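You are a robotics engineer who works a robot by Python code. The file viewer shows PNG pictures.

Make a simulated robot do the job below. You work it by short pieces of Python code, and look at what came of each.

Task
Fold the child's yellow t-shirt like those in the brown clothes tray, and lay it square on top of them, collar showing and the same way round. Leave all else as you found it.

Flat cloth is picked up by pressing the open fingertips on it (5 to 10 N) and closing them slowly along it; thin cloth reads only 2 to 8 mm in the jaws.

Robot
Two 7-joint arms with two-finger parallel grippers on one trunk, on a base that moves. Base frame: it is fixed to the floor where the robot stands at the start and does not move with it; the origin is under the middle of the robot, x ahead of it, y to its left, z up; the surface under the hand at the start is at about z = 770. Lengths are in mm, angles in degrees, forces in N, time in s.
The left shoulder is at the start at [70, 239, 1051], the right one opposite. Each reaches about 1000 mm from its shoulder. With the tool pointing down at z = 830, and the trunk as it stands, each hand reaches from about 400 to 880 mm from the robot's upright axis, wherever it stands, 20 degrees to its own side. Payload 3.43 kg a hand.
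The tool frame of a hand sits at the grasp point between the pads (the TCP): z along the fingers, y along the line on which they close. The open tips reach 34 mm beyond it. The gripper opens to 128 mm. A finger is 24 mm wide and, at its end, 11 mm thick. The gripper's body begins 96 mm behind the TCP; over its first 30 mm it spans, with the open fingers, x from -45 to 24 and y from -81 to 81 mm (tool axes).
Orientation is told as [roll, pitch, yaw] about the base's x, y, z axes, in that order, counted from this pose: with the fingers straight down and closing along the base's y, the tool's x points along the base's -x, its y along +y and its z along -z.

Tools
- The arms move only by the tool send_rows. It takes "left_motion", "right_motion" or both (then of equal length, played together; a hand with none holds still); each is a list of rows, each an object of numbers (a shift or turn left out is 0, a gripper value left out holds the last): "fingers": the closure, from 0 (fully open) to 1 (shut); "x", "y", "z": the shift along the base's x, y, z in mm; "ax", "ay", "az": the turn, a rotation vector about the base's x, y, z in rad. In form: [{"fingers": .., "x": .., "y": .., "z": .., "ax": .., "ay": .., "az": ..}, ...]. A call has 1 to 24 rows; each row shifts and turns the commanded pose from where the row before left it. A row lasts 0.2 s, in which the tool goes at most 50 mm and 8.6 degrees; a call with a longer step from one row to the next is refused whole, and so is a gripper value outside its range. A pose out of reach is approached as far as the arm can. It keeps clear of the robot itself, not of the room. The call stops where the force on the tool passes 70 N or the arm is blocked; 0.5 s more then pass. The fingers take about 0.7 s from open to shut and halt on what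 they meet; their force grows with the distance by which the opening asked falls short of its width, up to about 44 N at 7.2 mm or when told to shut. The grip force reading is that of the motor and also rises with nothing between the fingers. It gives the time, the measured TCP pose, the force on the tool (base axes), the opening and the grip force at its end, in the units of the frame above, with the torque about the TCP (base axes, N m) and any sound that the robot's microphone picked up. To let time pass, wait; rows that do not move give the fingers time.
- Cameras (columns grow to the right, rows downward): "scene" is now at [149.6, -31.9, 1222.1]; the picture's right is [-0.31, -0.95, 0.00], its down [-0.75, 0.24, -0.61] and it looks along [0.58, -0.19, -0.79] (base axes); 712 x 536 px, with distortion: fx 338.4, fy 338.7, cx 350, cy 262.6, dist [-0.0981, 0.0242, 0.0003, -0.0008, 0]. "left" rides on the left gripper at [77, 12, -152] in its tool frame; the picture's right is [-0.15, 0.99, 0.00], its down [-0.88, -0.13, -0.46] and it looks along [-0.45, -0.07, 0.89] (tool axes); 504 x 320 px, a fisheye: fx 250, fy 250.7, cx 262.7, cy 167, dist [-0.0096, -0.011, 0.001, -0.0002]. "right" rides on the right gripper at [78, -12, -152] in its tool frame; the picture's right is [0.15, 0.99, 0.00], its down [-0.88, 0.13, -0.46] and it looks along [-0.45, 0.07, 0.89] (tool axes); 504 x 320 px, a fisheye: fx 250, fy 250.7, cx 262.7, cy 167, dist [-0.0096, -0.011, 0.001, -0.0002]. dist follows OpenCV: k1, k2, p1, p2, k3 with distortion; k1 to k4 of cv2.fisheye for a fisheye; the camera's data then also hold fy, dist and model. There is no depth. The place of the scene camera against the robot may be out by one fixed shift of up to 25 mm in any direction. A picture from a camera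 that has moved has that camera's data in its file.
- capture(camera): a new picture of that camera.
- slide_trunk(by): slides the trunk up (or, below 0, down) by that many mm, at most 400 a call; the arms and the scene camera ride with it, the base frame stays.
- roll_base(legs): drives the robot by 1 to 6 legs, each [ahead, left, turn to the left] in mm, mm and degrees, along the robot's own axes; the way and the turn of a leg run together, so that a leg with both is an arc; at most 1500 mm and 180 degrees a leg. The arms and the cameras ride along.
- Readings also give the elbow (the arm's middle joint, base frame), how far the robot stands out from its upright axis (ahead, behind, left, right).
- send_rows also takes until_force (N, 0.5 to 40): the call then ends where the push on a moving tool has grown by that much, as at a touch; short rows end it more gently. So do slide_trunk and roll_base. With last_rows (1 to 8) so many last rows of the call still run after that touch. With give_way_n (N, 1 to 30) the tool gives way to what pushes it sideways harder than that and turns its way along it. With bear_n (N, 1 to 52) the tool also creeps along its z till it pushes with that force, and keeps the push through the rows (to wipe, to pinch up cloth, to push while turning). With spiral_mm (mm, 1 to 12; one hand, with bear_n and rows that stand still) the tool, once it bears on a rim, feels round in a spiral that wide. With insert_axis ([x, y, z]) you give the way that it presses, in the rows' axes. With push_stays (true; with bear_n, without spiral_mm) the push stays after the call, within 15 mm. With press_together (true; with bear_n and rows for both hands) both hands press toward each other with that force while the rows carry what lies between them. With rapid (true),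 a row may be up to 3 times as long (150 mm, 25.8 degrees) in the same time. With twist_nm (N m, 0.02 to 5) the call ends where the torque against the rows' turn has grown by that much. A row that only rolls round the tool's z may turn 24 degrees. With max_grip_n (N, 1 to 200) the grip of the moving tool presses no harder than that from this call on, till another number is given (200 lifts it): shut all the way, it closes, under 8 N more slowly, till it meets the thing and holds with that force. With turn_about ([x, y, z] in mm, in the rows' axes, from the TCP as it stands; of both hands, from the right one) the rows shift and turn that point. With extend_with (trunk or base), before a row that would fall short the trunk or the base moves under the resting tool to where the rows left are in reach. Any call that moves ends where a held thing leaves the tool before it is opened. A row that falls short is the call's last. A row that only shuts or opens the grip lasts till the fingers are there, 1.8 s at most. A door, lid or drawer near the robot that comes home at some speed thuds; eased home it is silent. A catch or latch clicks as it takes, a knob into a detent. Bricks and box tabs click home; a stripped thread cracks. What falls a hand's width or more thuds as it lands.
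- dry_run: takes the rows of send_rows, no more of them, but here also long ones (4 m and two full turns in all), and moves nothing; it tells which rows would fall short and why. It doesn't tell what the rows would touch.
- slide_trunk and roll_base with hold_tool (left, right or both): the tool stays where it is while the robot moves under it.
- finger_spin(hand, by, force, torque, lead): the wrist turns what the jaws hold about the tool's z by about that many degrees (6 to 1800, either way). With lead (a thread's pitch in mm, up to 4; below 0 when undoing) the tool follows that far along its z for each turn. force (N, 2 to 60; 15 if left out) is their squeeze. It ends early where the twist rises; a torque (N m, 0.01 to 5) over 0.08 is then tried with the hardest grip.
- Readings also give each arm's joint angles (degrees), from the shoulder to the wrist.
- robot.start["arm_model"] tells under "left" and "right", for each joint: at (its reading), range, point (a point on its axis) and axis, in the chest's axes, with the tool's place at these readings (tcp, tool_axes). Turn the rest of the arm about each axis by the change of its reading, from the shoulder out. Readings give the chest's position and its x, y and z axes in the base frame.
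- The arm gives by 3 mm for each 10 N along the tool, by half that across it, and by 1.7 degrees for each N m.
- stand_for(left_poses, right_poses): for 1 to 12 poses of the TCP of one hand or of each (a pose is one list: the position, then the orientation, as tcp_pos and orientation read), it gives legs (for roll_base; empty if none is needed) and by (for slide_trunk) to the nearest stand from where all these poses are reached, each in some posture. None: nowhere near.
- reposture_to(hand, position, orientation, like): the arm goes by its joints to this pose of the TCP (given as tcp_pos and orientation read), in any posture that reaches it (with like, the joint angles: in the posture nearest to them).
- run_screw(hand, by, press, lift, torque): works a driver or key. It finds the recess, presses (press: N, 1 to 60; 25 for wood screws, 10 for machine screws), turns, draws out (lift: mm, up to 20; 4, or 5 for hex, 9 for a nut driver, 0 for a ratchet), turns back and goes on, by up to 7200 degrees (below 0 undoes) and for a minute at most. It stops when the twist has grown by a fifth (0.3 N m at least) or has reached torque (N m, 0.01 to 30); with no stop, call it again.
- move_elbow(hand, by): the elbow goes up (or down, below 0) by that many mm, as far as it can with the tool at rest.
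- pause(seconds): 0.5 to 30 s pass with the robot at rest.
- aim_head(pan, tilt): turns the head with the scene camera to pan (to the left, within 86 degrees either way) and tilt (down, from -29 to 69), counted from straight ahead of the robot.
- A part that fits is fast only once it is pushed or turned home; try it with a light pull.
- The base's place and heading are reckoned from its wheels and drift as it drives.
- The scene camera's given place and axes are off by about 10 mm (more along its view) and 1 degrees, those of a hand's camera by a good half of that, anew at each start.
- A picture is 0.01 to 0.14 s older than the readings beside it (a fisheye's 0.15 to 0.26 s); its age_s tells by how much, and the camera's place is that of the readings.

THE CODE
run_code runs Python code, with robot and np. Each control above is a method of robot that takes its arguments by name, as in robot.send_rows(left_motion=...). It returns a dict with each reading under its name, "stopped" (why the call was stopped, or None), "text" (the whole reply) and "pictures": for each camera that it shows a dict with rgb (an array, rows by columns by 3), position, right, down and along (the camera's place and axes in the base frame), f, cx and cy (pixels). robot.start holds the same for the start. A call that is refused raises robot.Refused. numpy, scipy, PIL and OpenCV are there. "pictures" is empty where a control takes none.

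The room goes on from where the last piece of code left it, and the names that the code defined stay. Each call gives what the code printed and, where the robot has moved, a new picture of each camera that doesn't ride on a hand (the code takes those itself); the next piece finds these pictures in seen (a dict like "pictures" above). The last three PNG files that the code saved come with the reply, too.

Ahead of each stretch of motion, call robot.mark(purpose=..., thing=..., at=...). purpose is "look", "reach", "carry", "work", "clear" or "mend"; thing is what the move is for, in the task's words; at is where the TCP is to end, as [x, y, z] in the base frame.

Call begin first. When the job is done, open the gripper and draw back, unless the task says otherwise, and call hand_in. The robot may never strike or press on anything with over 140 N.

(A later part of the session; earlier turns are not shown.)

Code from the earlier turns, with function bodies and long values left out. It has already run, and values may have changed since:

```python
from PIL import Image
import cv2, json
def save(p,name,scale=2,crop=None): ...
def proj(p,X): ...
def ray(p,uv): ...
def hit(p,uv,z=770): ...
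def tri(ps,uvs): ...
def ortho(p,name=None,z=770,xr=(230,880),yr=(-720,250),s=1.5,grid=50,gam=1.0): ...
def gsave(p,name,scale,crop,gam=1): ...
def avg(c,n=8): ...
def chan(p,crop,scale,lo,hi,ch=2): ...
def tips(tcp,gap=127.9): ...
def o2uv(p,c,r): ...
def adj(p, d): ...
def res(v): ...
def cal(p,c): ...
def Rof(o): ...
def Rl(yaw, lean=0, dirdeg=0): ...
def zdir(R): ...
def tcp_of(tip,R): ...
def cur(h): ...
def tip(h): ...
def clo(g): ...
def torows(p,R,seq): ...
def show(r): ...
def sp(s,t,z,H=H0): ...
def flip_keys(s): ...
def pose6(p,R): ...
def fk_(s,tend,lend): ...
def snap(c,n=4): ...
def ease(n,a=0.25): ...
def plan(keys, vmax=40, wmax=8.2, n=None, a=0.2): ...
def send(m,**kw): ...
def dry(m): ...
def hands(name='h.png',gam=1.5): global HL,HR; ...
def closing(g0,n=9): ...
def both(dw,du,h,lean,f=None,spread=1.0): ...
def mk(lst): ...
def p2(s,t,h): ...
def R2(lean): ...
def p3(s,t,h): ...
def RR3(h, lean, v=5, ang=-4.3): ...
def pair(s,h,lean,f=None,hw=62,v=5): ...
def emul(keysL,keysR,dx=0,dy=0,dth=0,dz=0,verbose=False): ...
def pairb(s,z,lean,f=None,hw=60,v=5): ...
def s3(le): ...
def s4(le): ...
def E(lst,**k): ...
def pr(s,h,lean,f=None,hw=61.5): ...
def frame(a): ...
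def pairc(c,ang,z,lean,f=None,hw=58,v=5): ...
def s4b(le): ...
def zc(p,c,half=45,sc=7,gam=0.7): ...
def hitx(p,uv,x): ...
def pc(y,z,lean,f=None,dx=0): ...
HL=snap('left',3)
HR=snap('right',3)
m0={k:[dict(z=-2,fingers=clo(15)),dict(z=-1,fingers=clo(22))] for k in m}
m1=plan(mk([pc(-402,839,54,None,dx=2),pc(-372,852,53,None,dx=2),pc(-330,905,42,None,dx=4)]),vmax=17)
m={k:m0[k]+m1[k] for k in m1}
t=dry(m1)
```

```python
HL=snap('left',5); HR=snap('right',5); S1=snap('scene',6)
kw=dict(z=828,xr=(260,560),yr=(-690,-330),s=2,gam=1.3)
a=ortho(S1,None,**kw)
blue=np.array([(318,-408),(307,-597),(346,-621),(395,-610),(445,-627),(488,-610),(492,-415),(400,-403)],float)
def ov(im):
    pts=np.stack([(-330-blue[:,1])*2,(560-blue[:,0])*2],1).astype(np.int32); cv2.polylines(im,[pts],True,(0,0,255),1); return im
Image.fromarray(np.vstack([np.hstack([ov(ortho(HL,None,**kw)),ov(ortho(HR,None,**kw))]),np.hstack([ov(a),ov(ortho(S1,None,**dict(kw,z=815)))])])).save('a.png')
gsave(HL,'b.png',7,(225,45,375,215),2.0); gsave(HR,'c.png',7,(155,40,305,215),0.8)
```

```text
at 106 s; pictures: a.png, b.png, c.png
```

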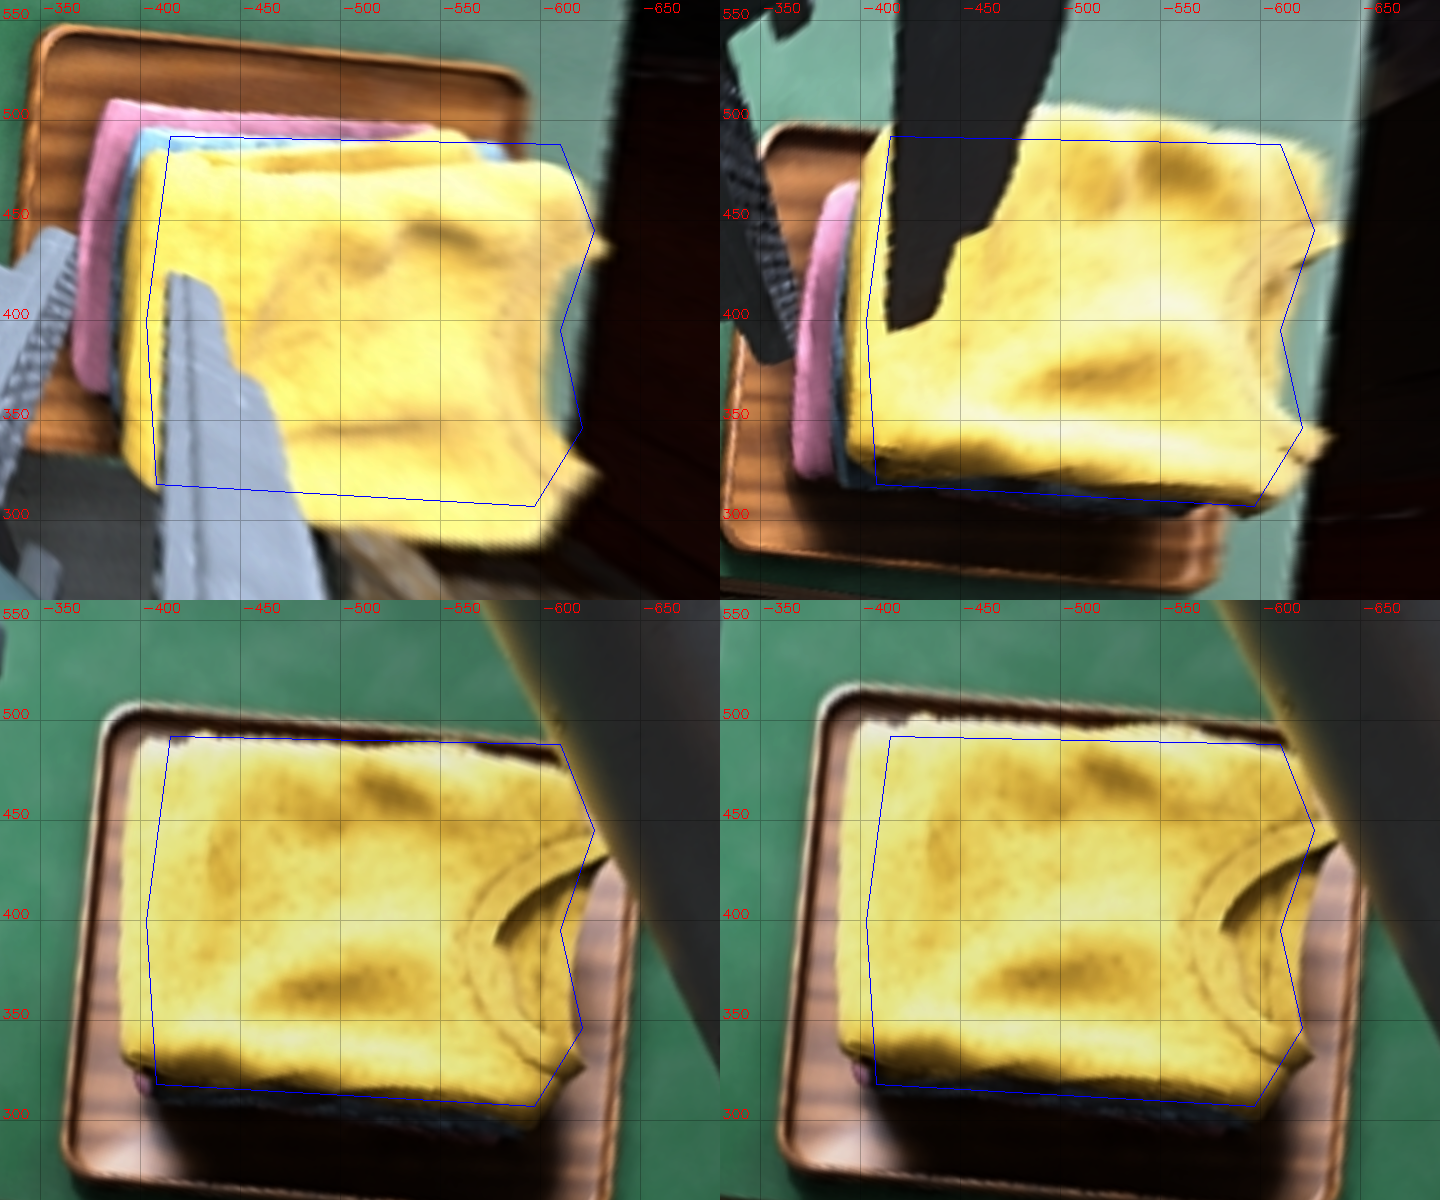

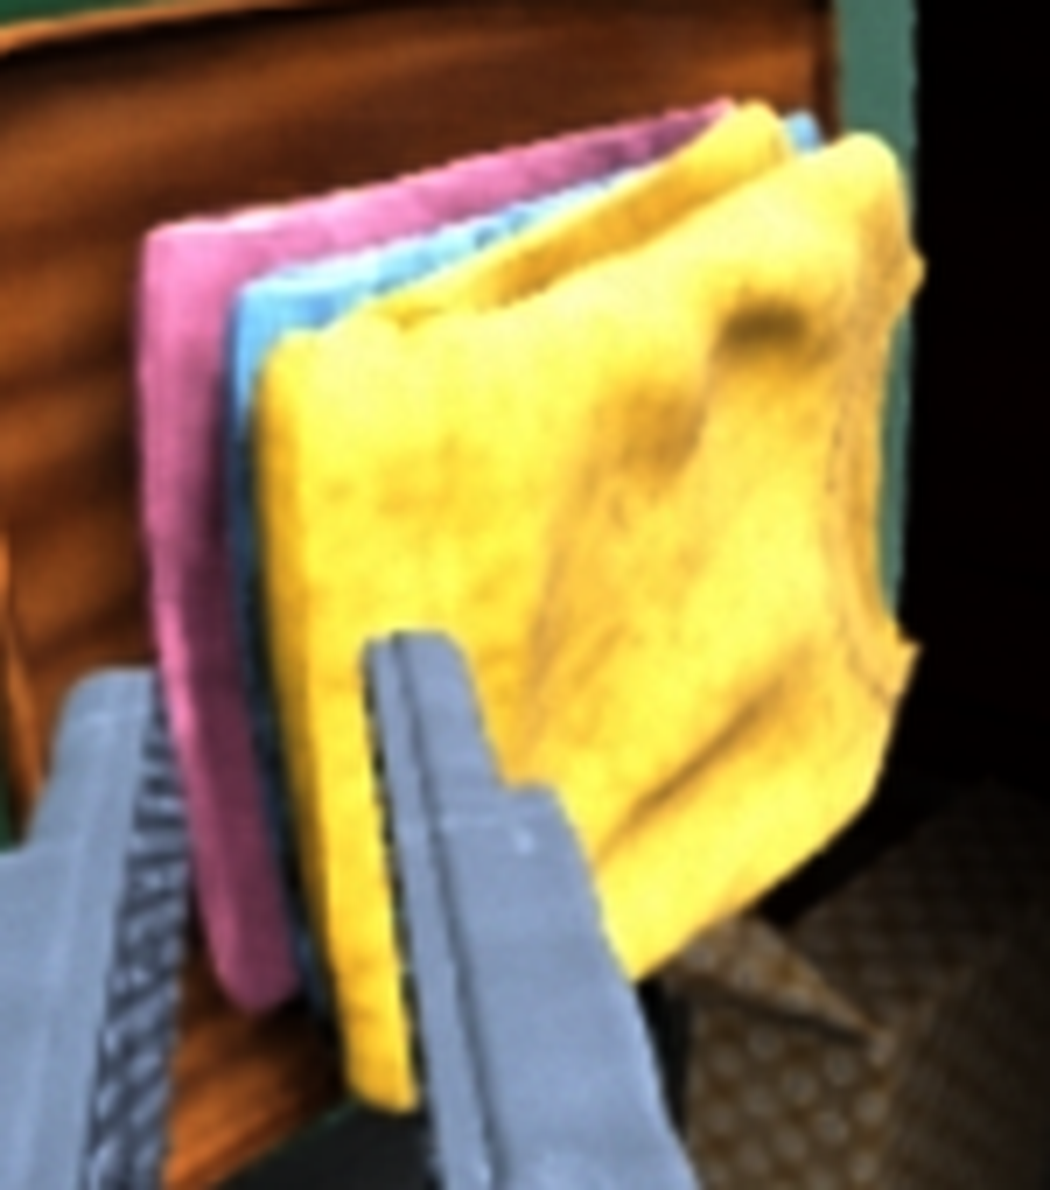

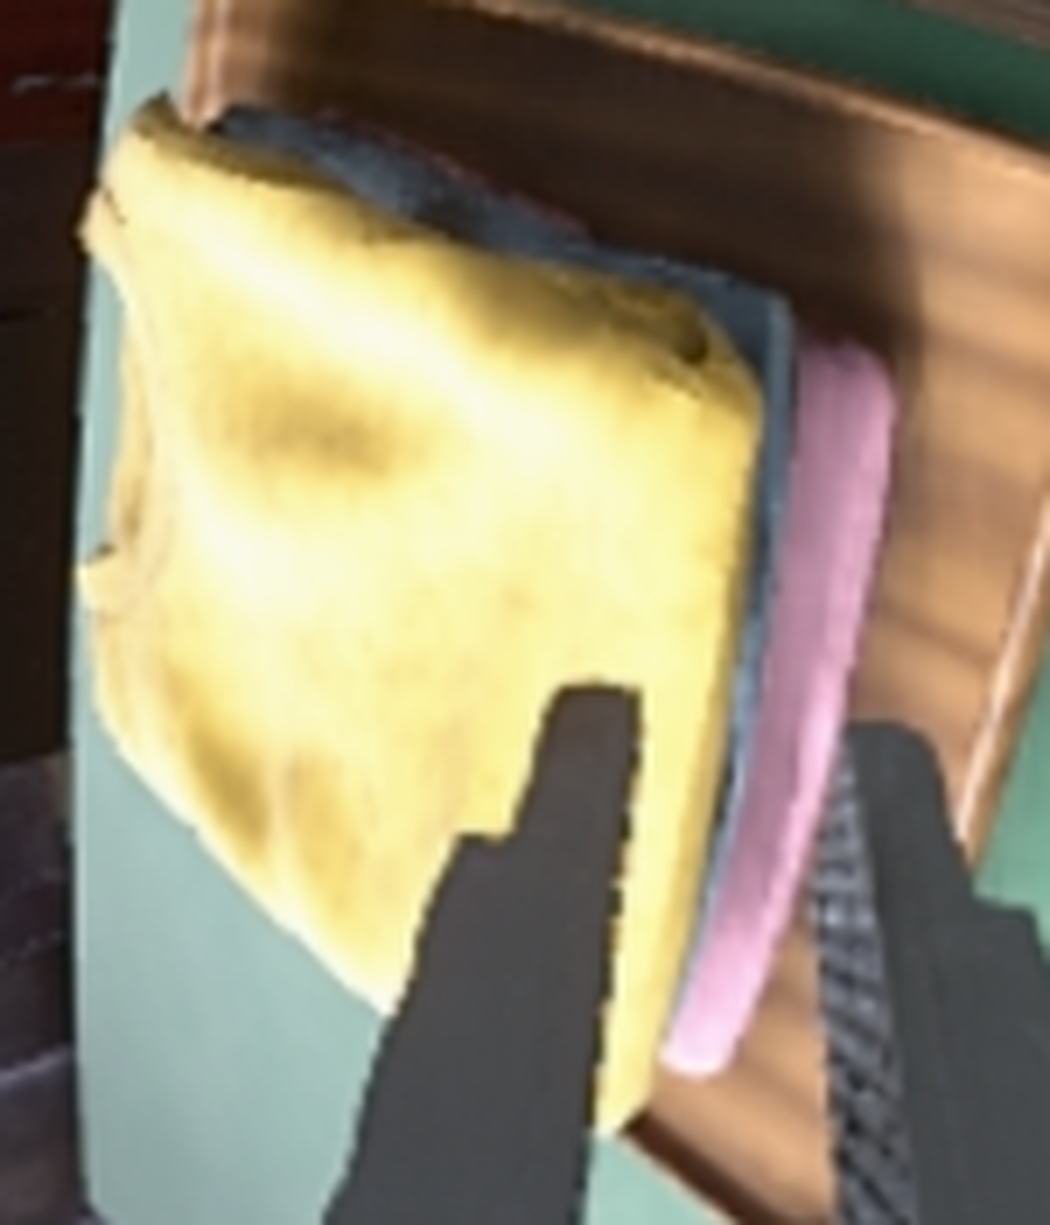

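```python
m=plan({'left':[((490,-235,965),RR3('left',22,5,-2.6),0.0)],'right':[((365,-290,965),RR3('right',22,5,-2.6),0.0)]},vmax=24); t=dry(m)
if 'every row' in t:
    robot.mark(purpose="clear",thing="stack of folded t-shirts",at=[492,-222,996])
    r=send(m); S1=snap('scene',5); gsave(S1,'b.png',6,(245,245,455,420),0.9)
```

```text
5 rows: every row is in reach
time 107.4; left_tcp_pos [493.2, -222.2, 996.7]; left_orientation [22.0, -4.5, 175.7]; left_ft_force [-0.2, -0.1, -0.1]; left_finger_gap 127.9; left_grip_force 0.2; right_tcp_pos [362.5, -277.0, 997.0]; right_orientation [-22.1, -4.8, -0.7]; right_ft_force [0.1, 0.7, 0.5]; right_finger_gap 127.9; right_grip_force 0.1; stopped None;
at 107 s; pictures: scene, b.png
```

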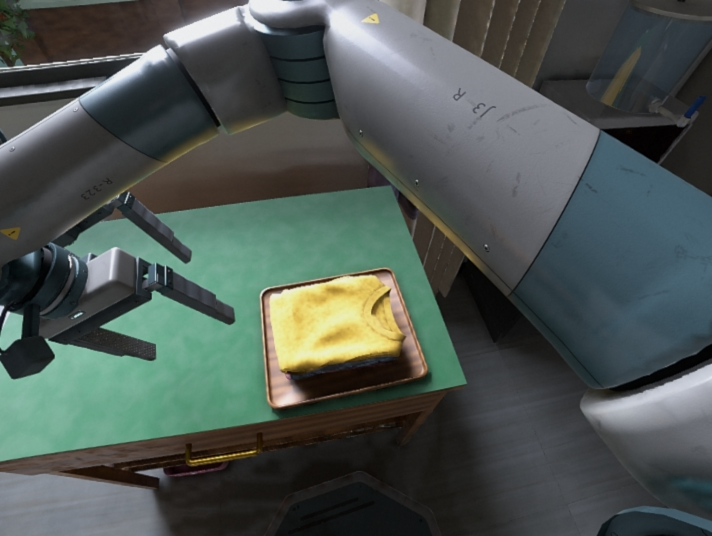

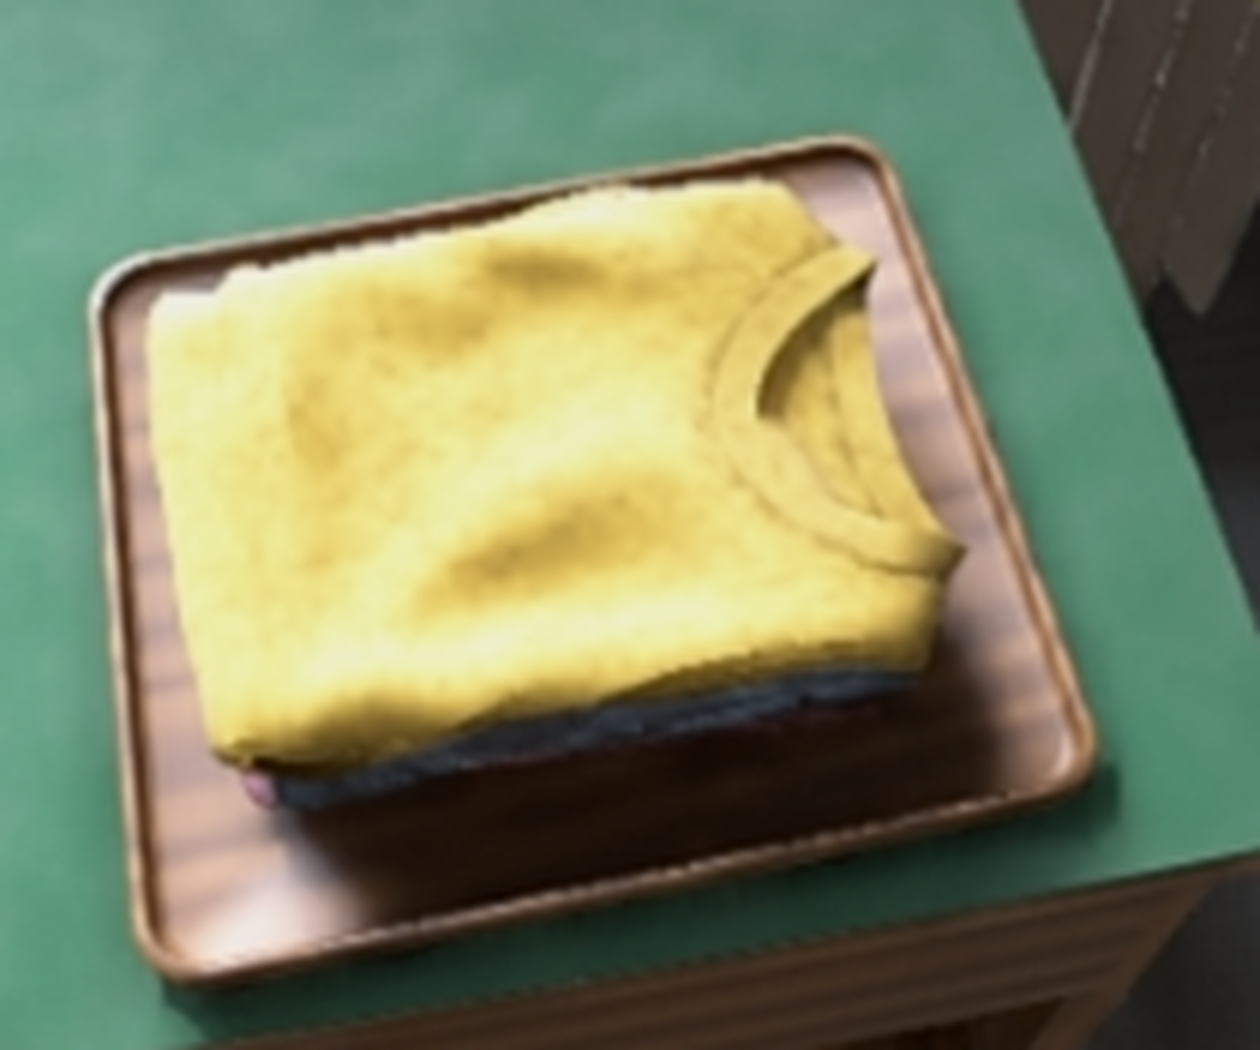

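Request:
hand_in()

```text
Handed in.
```

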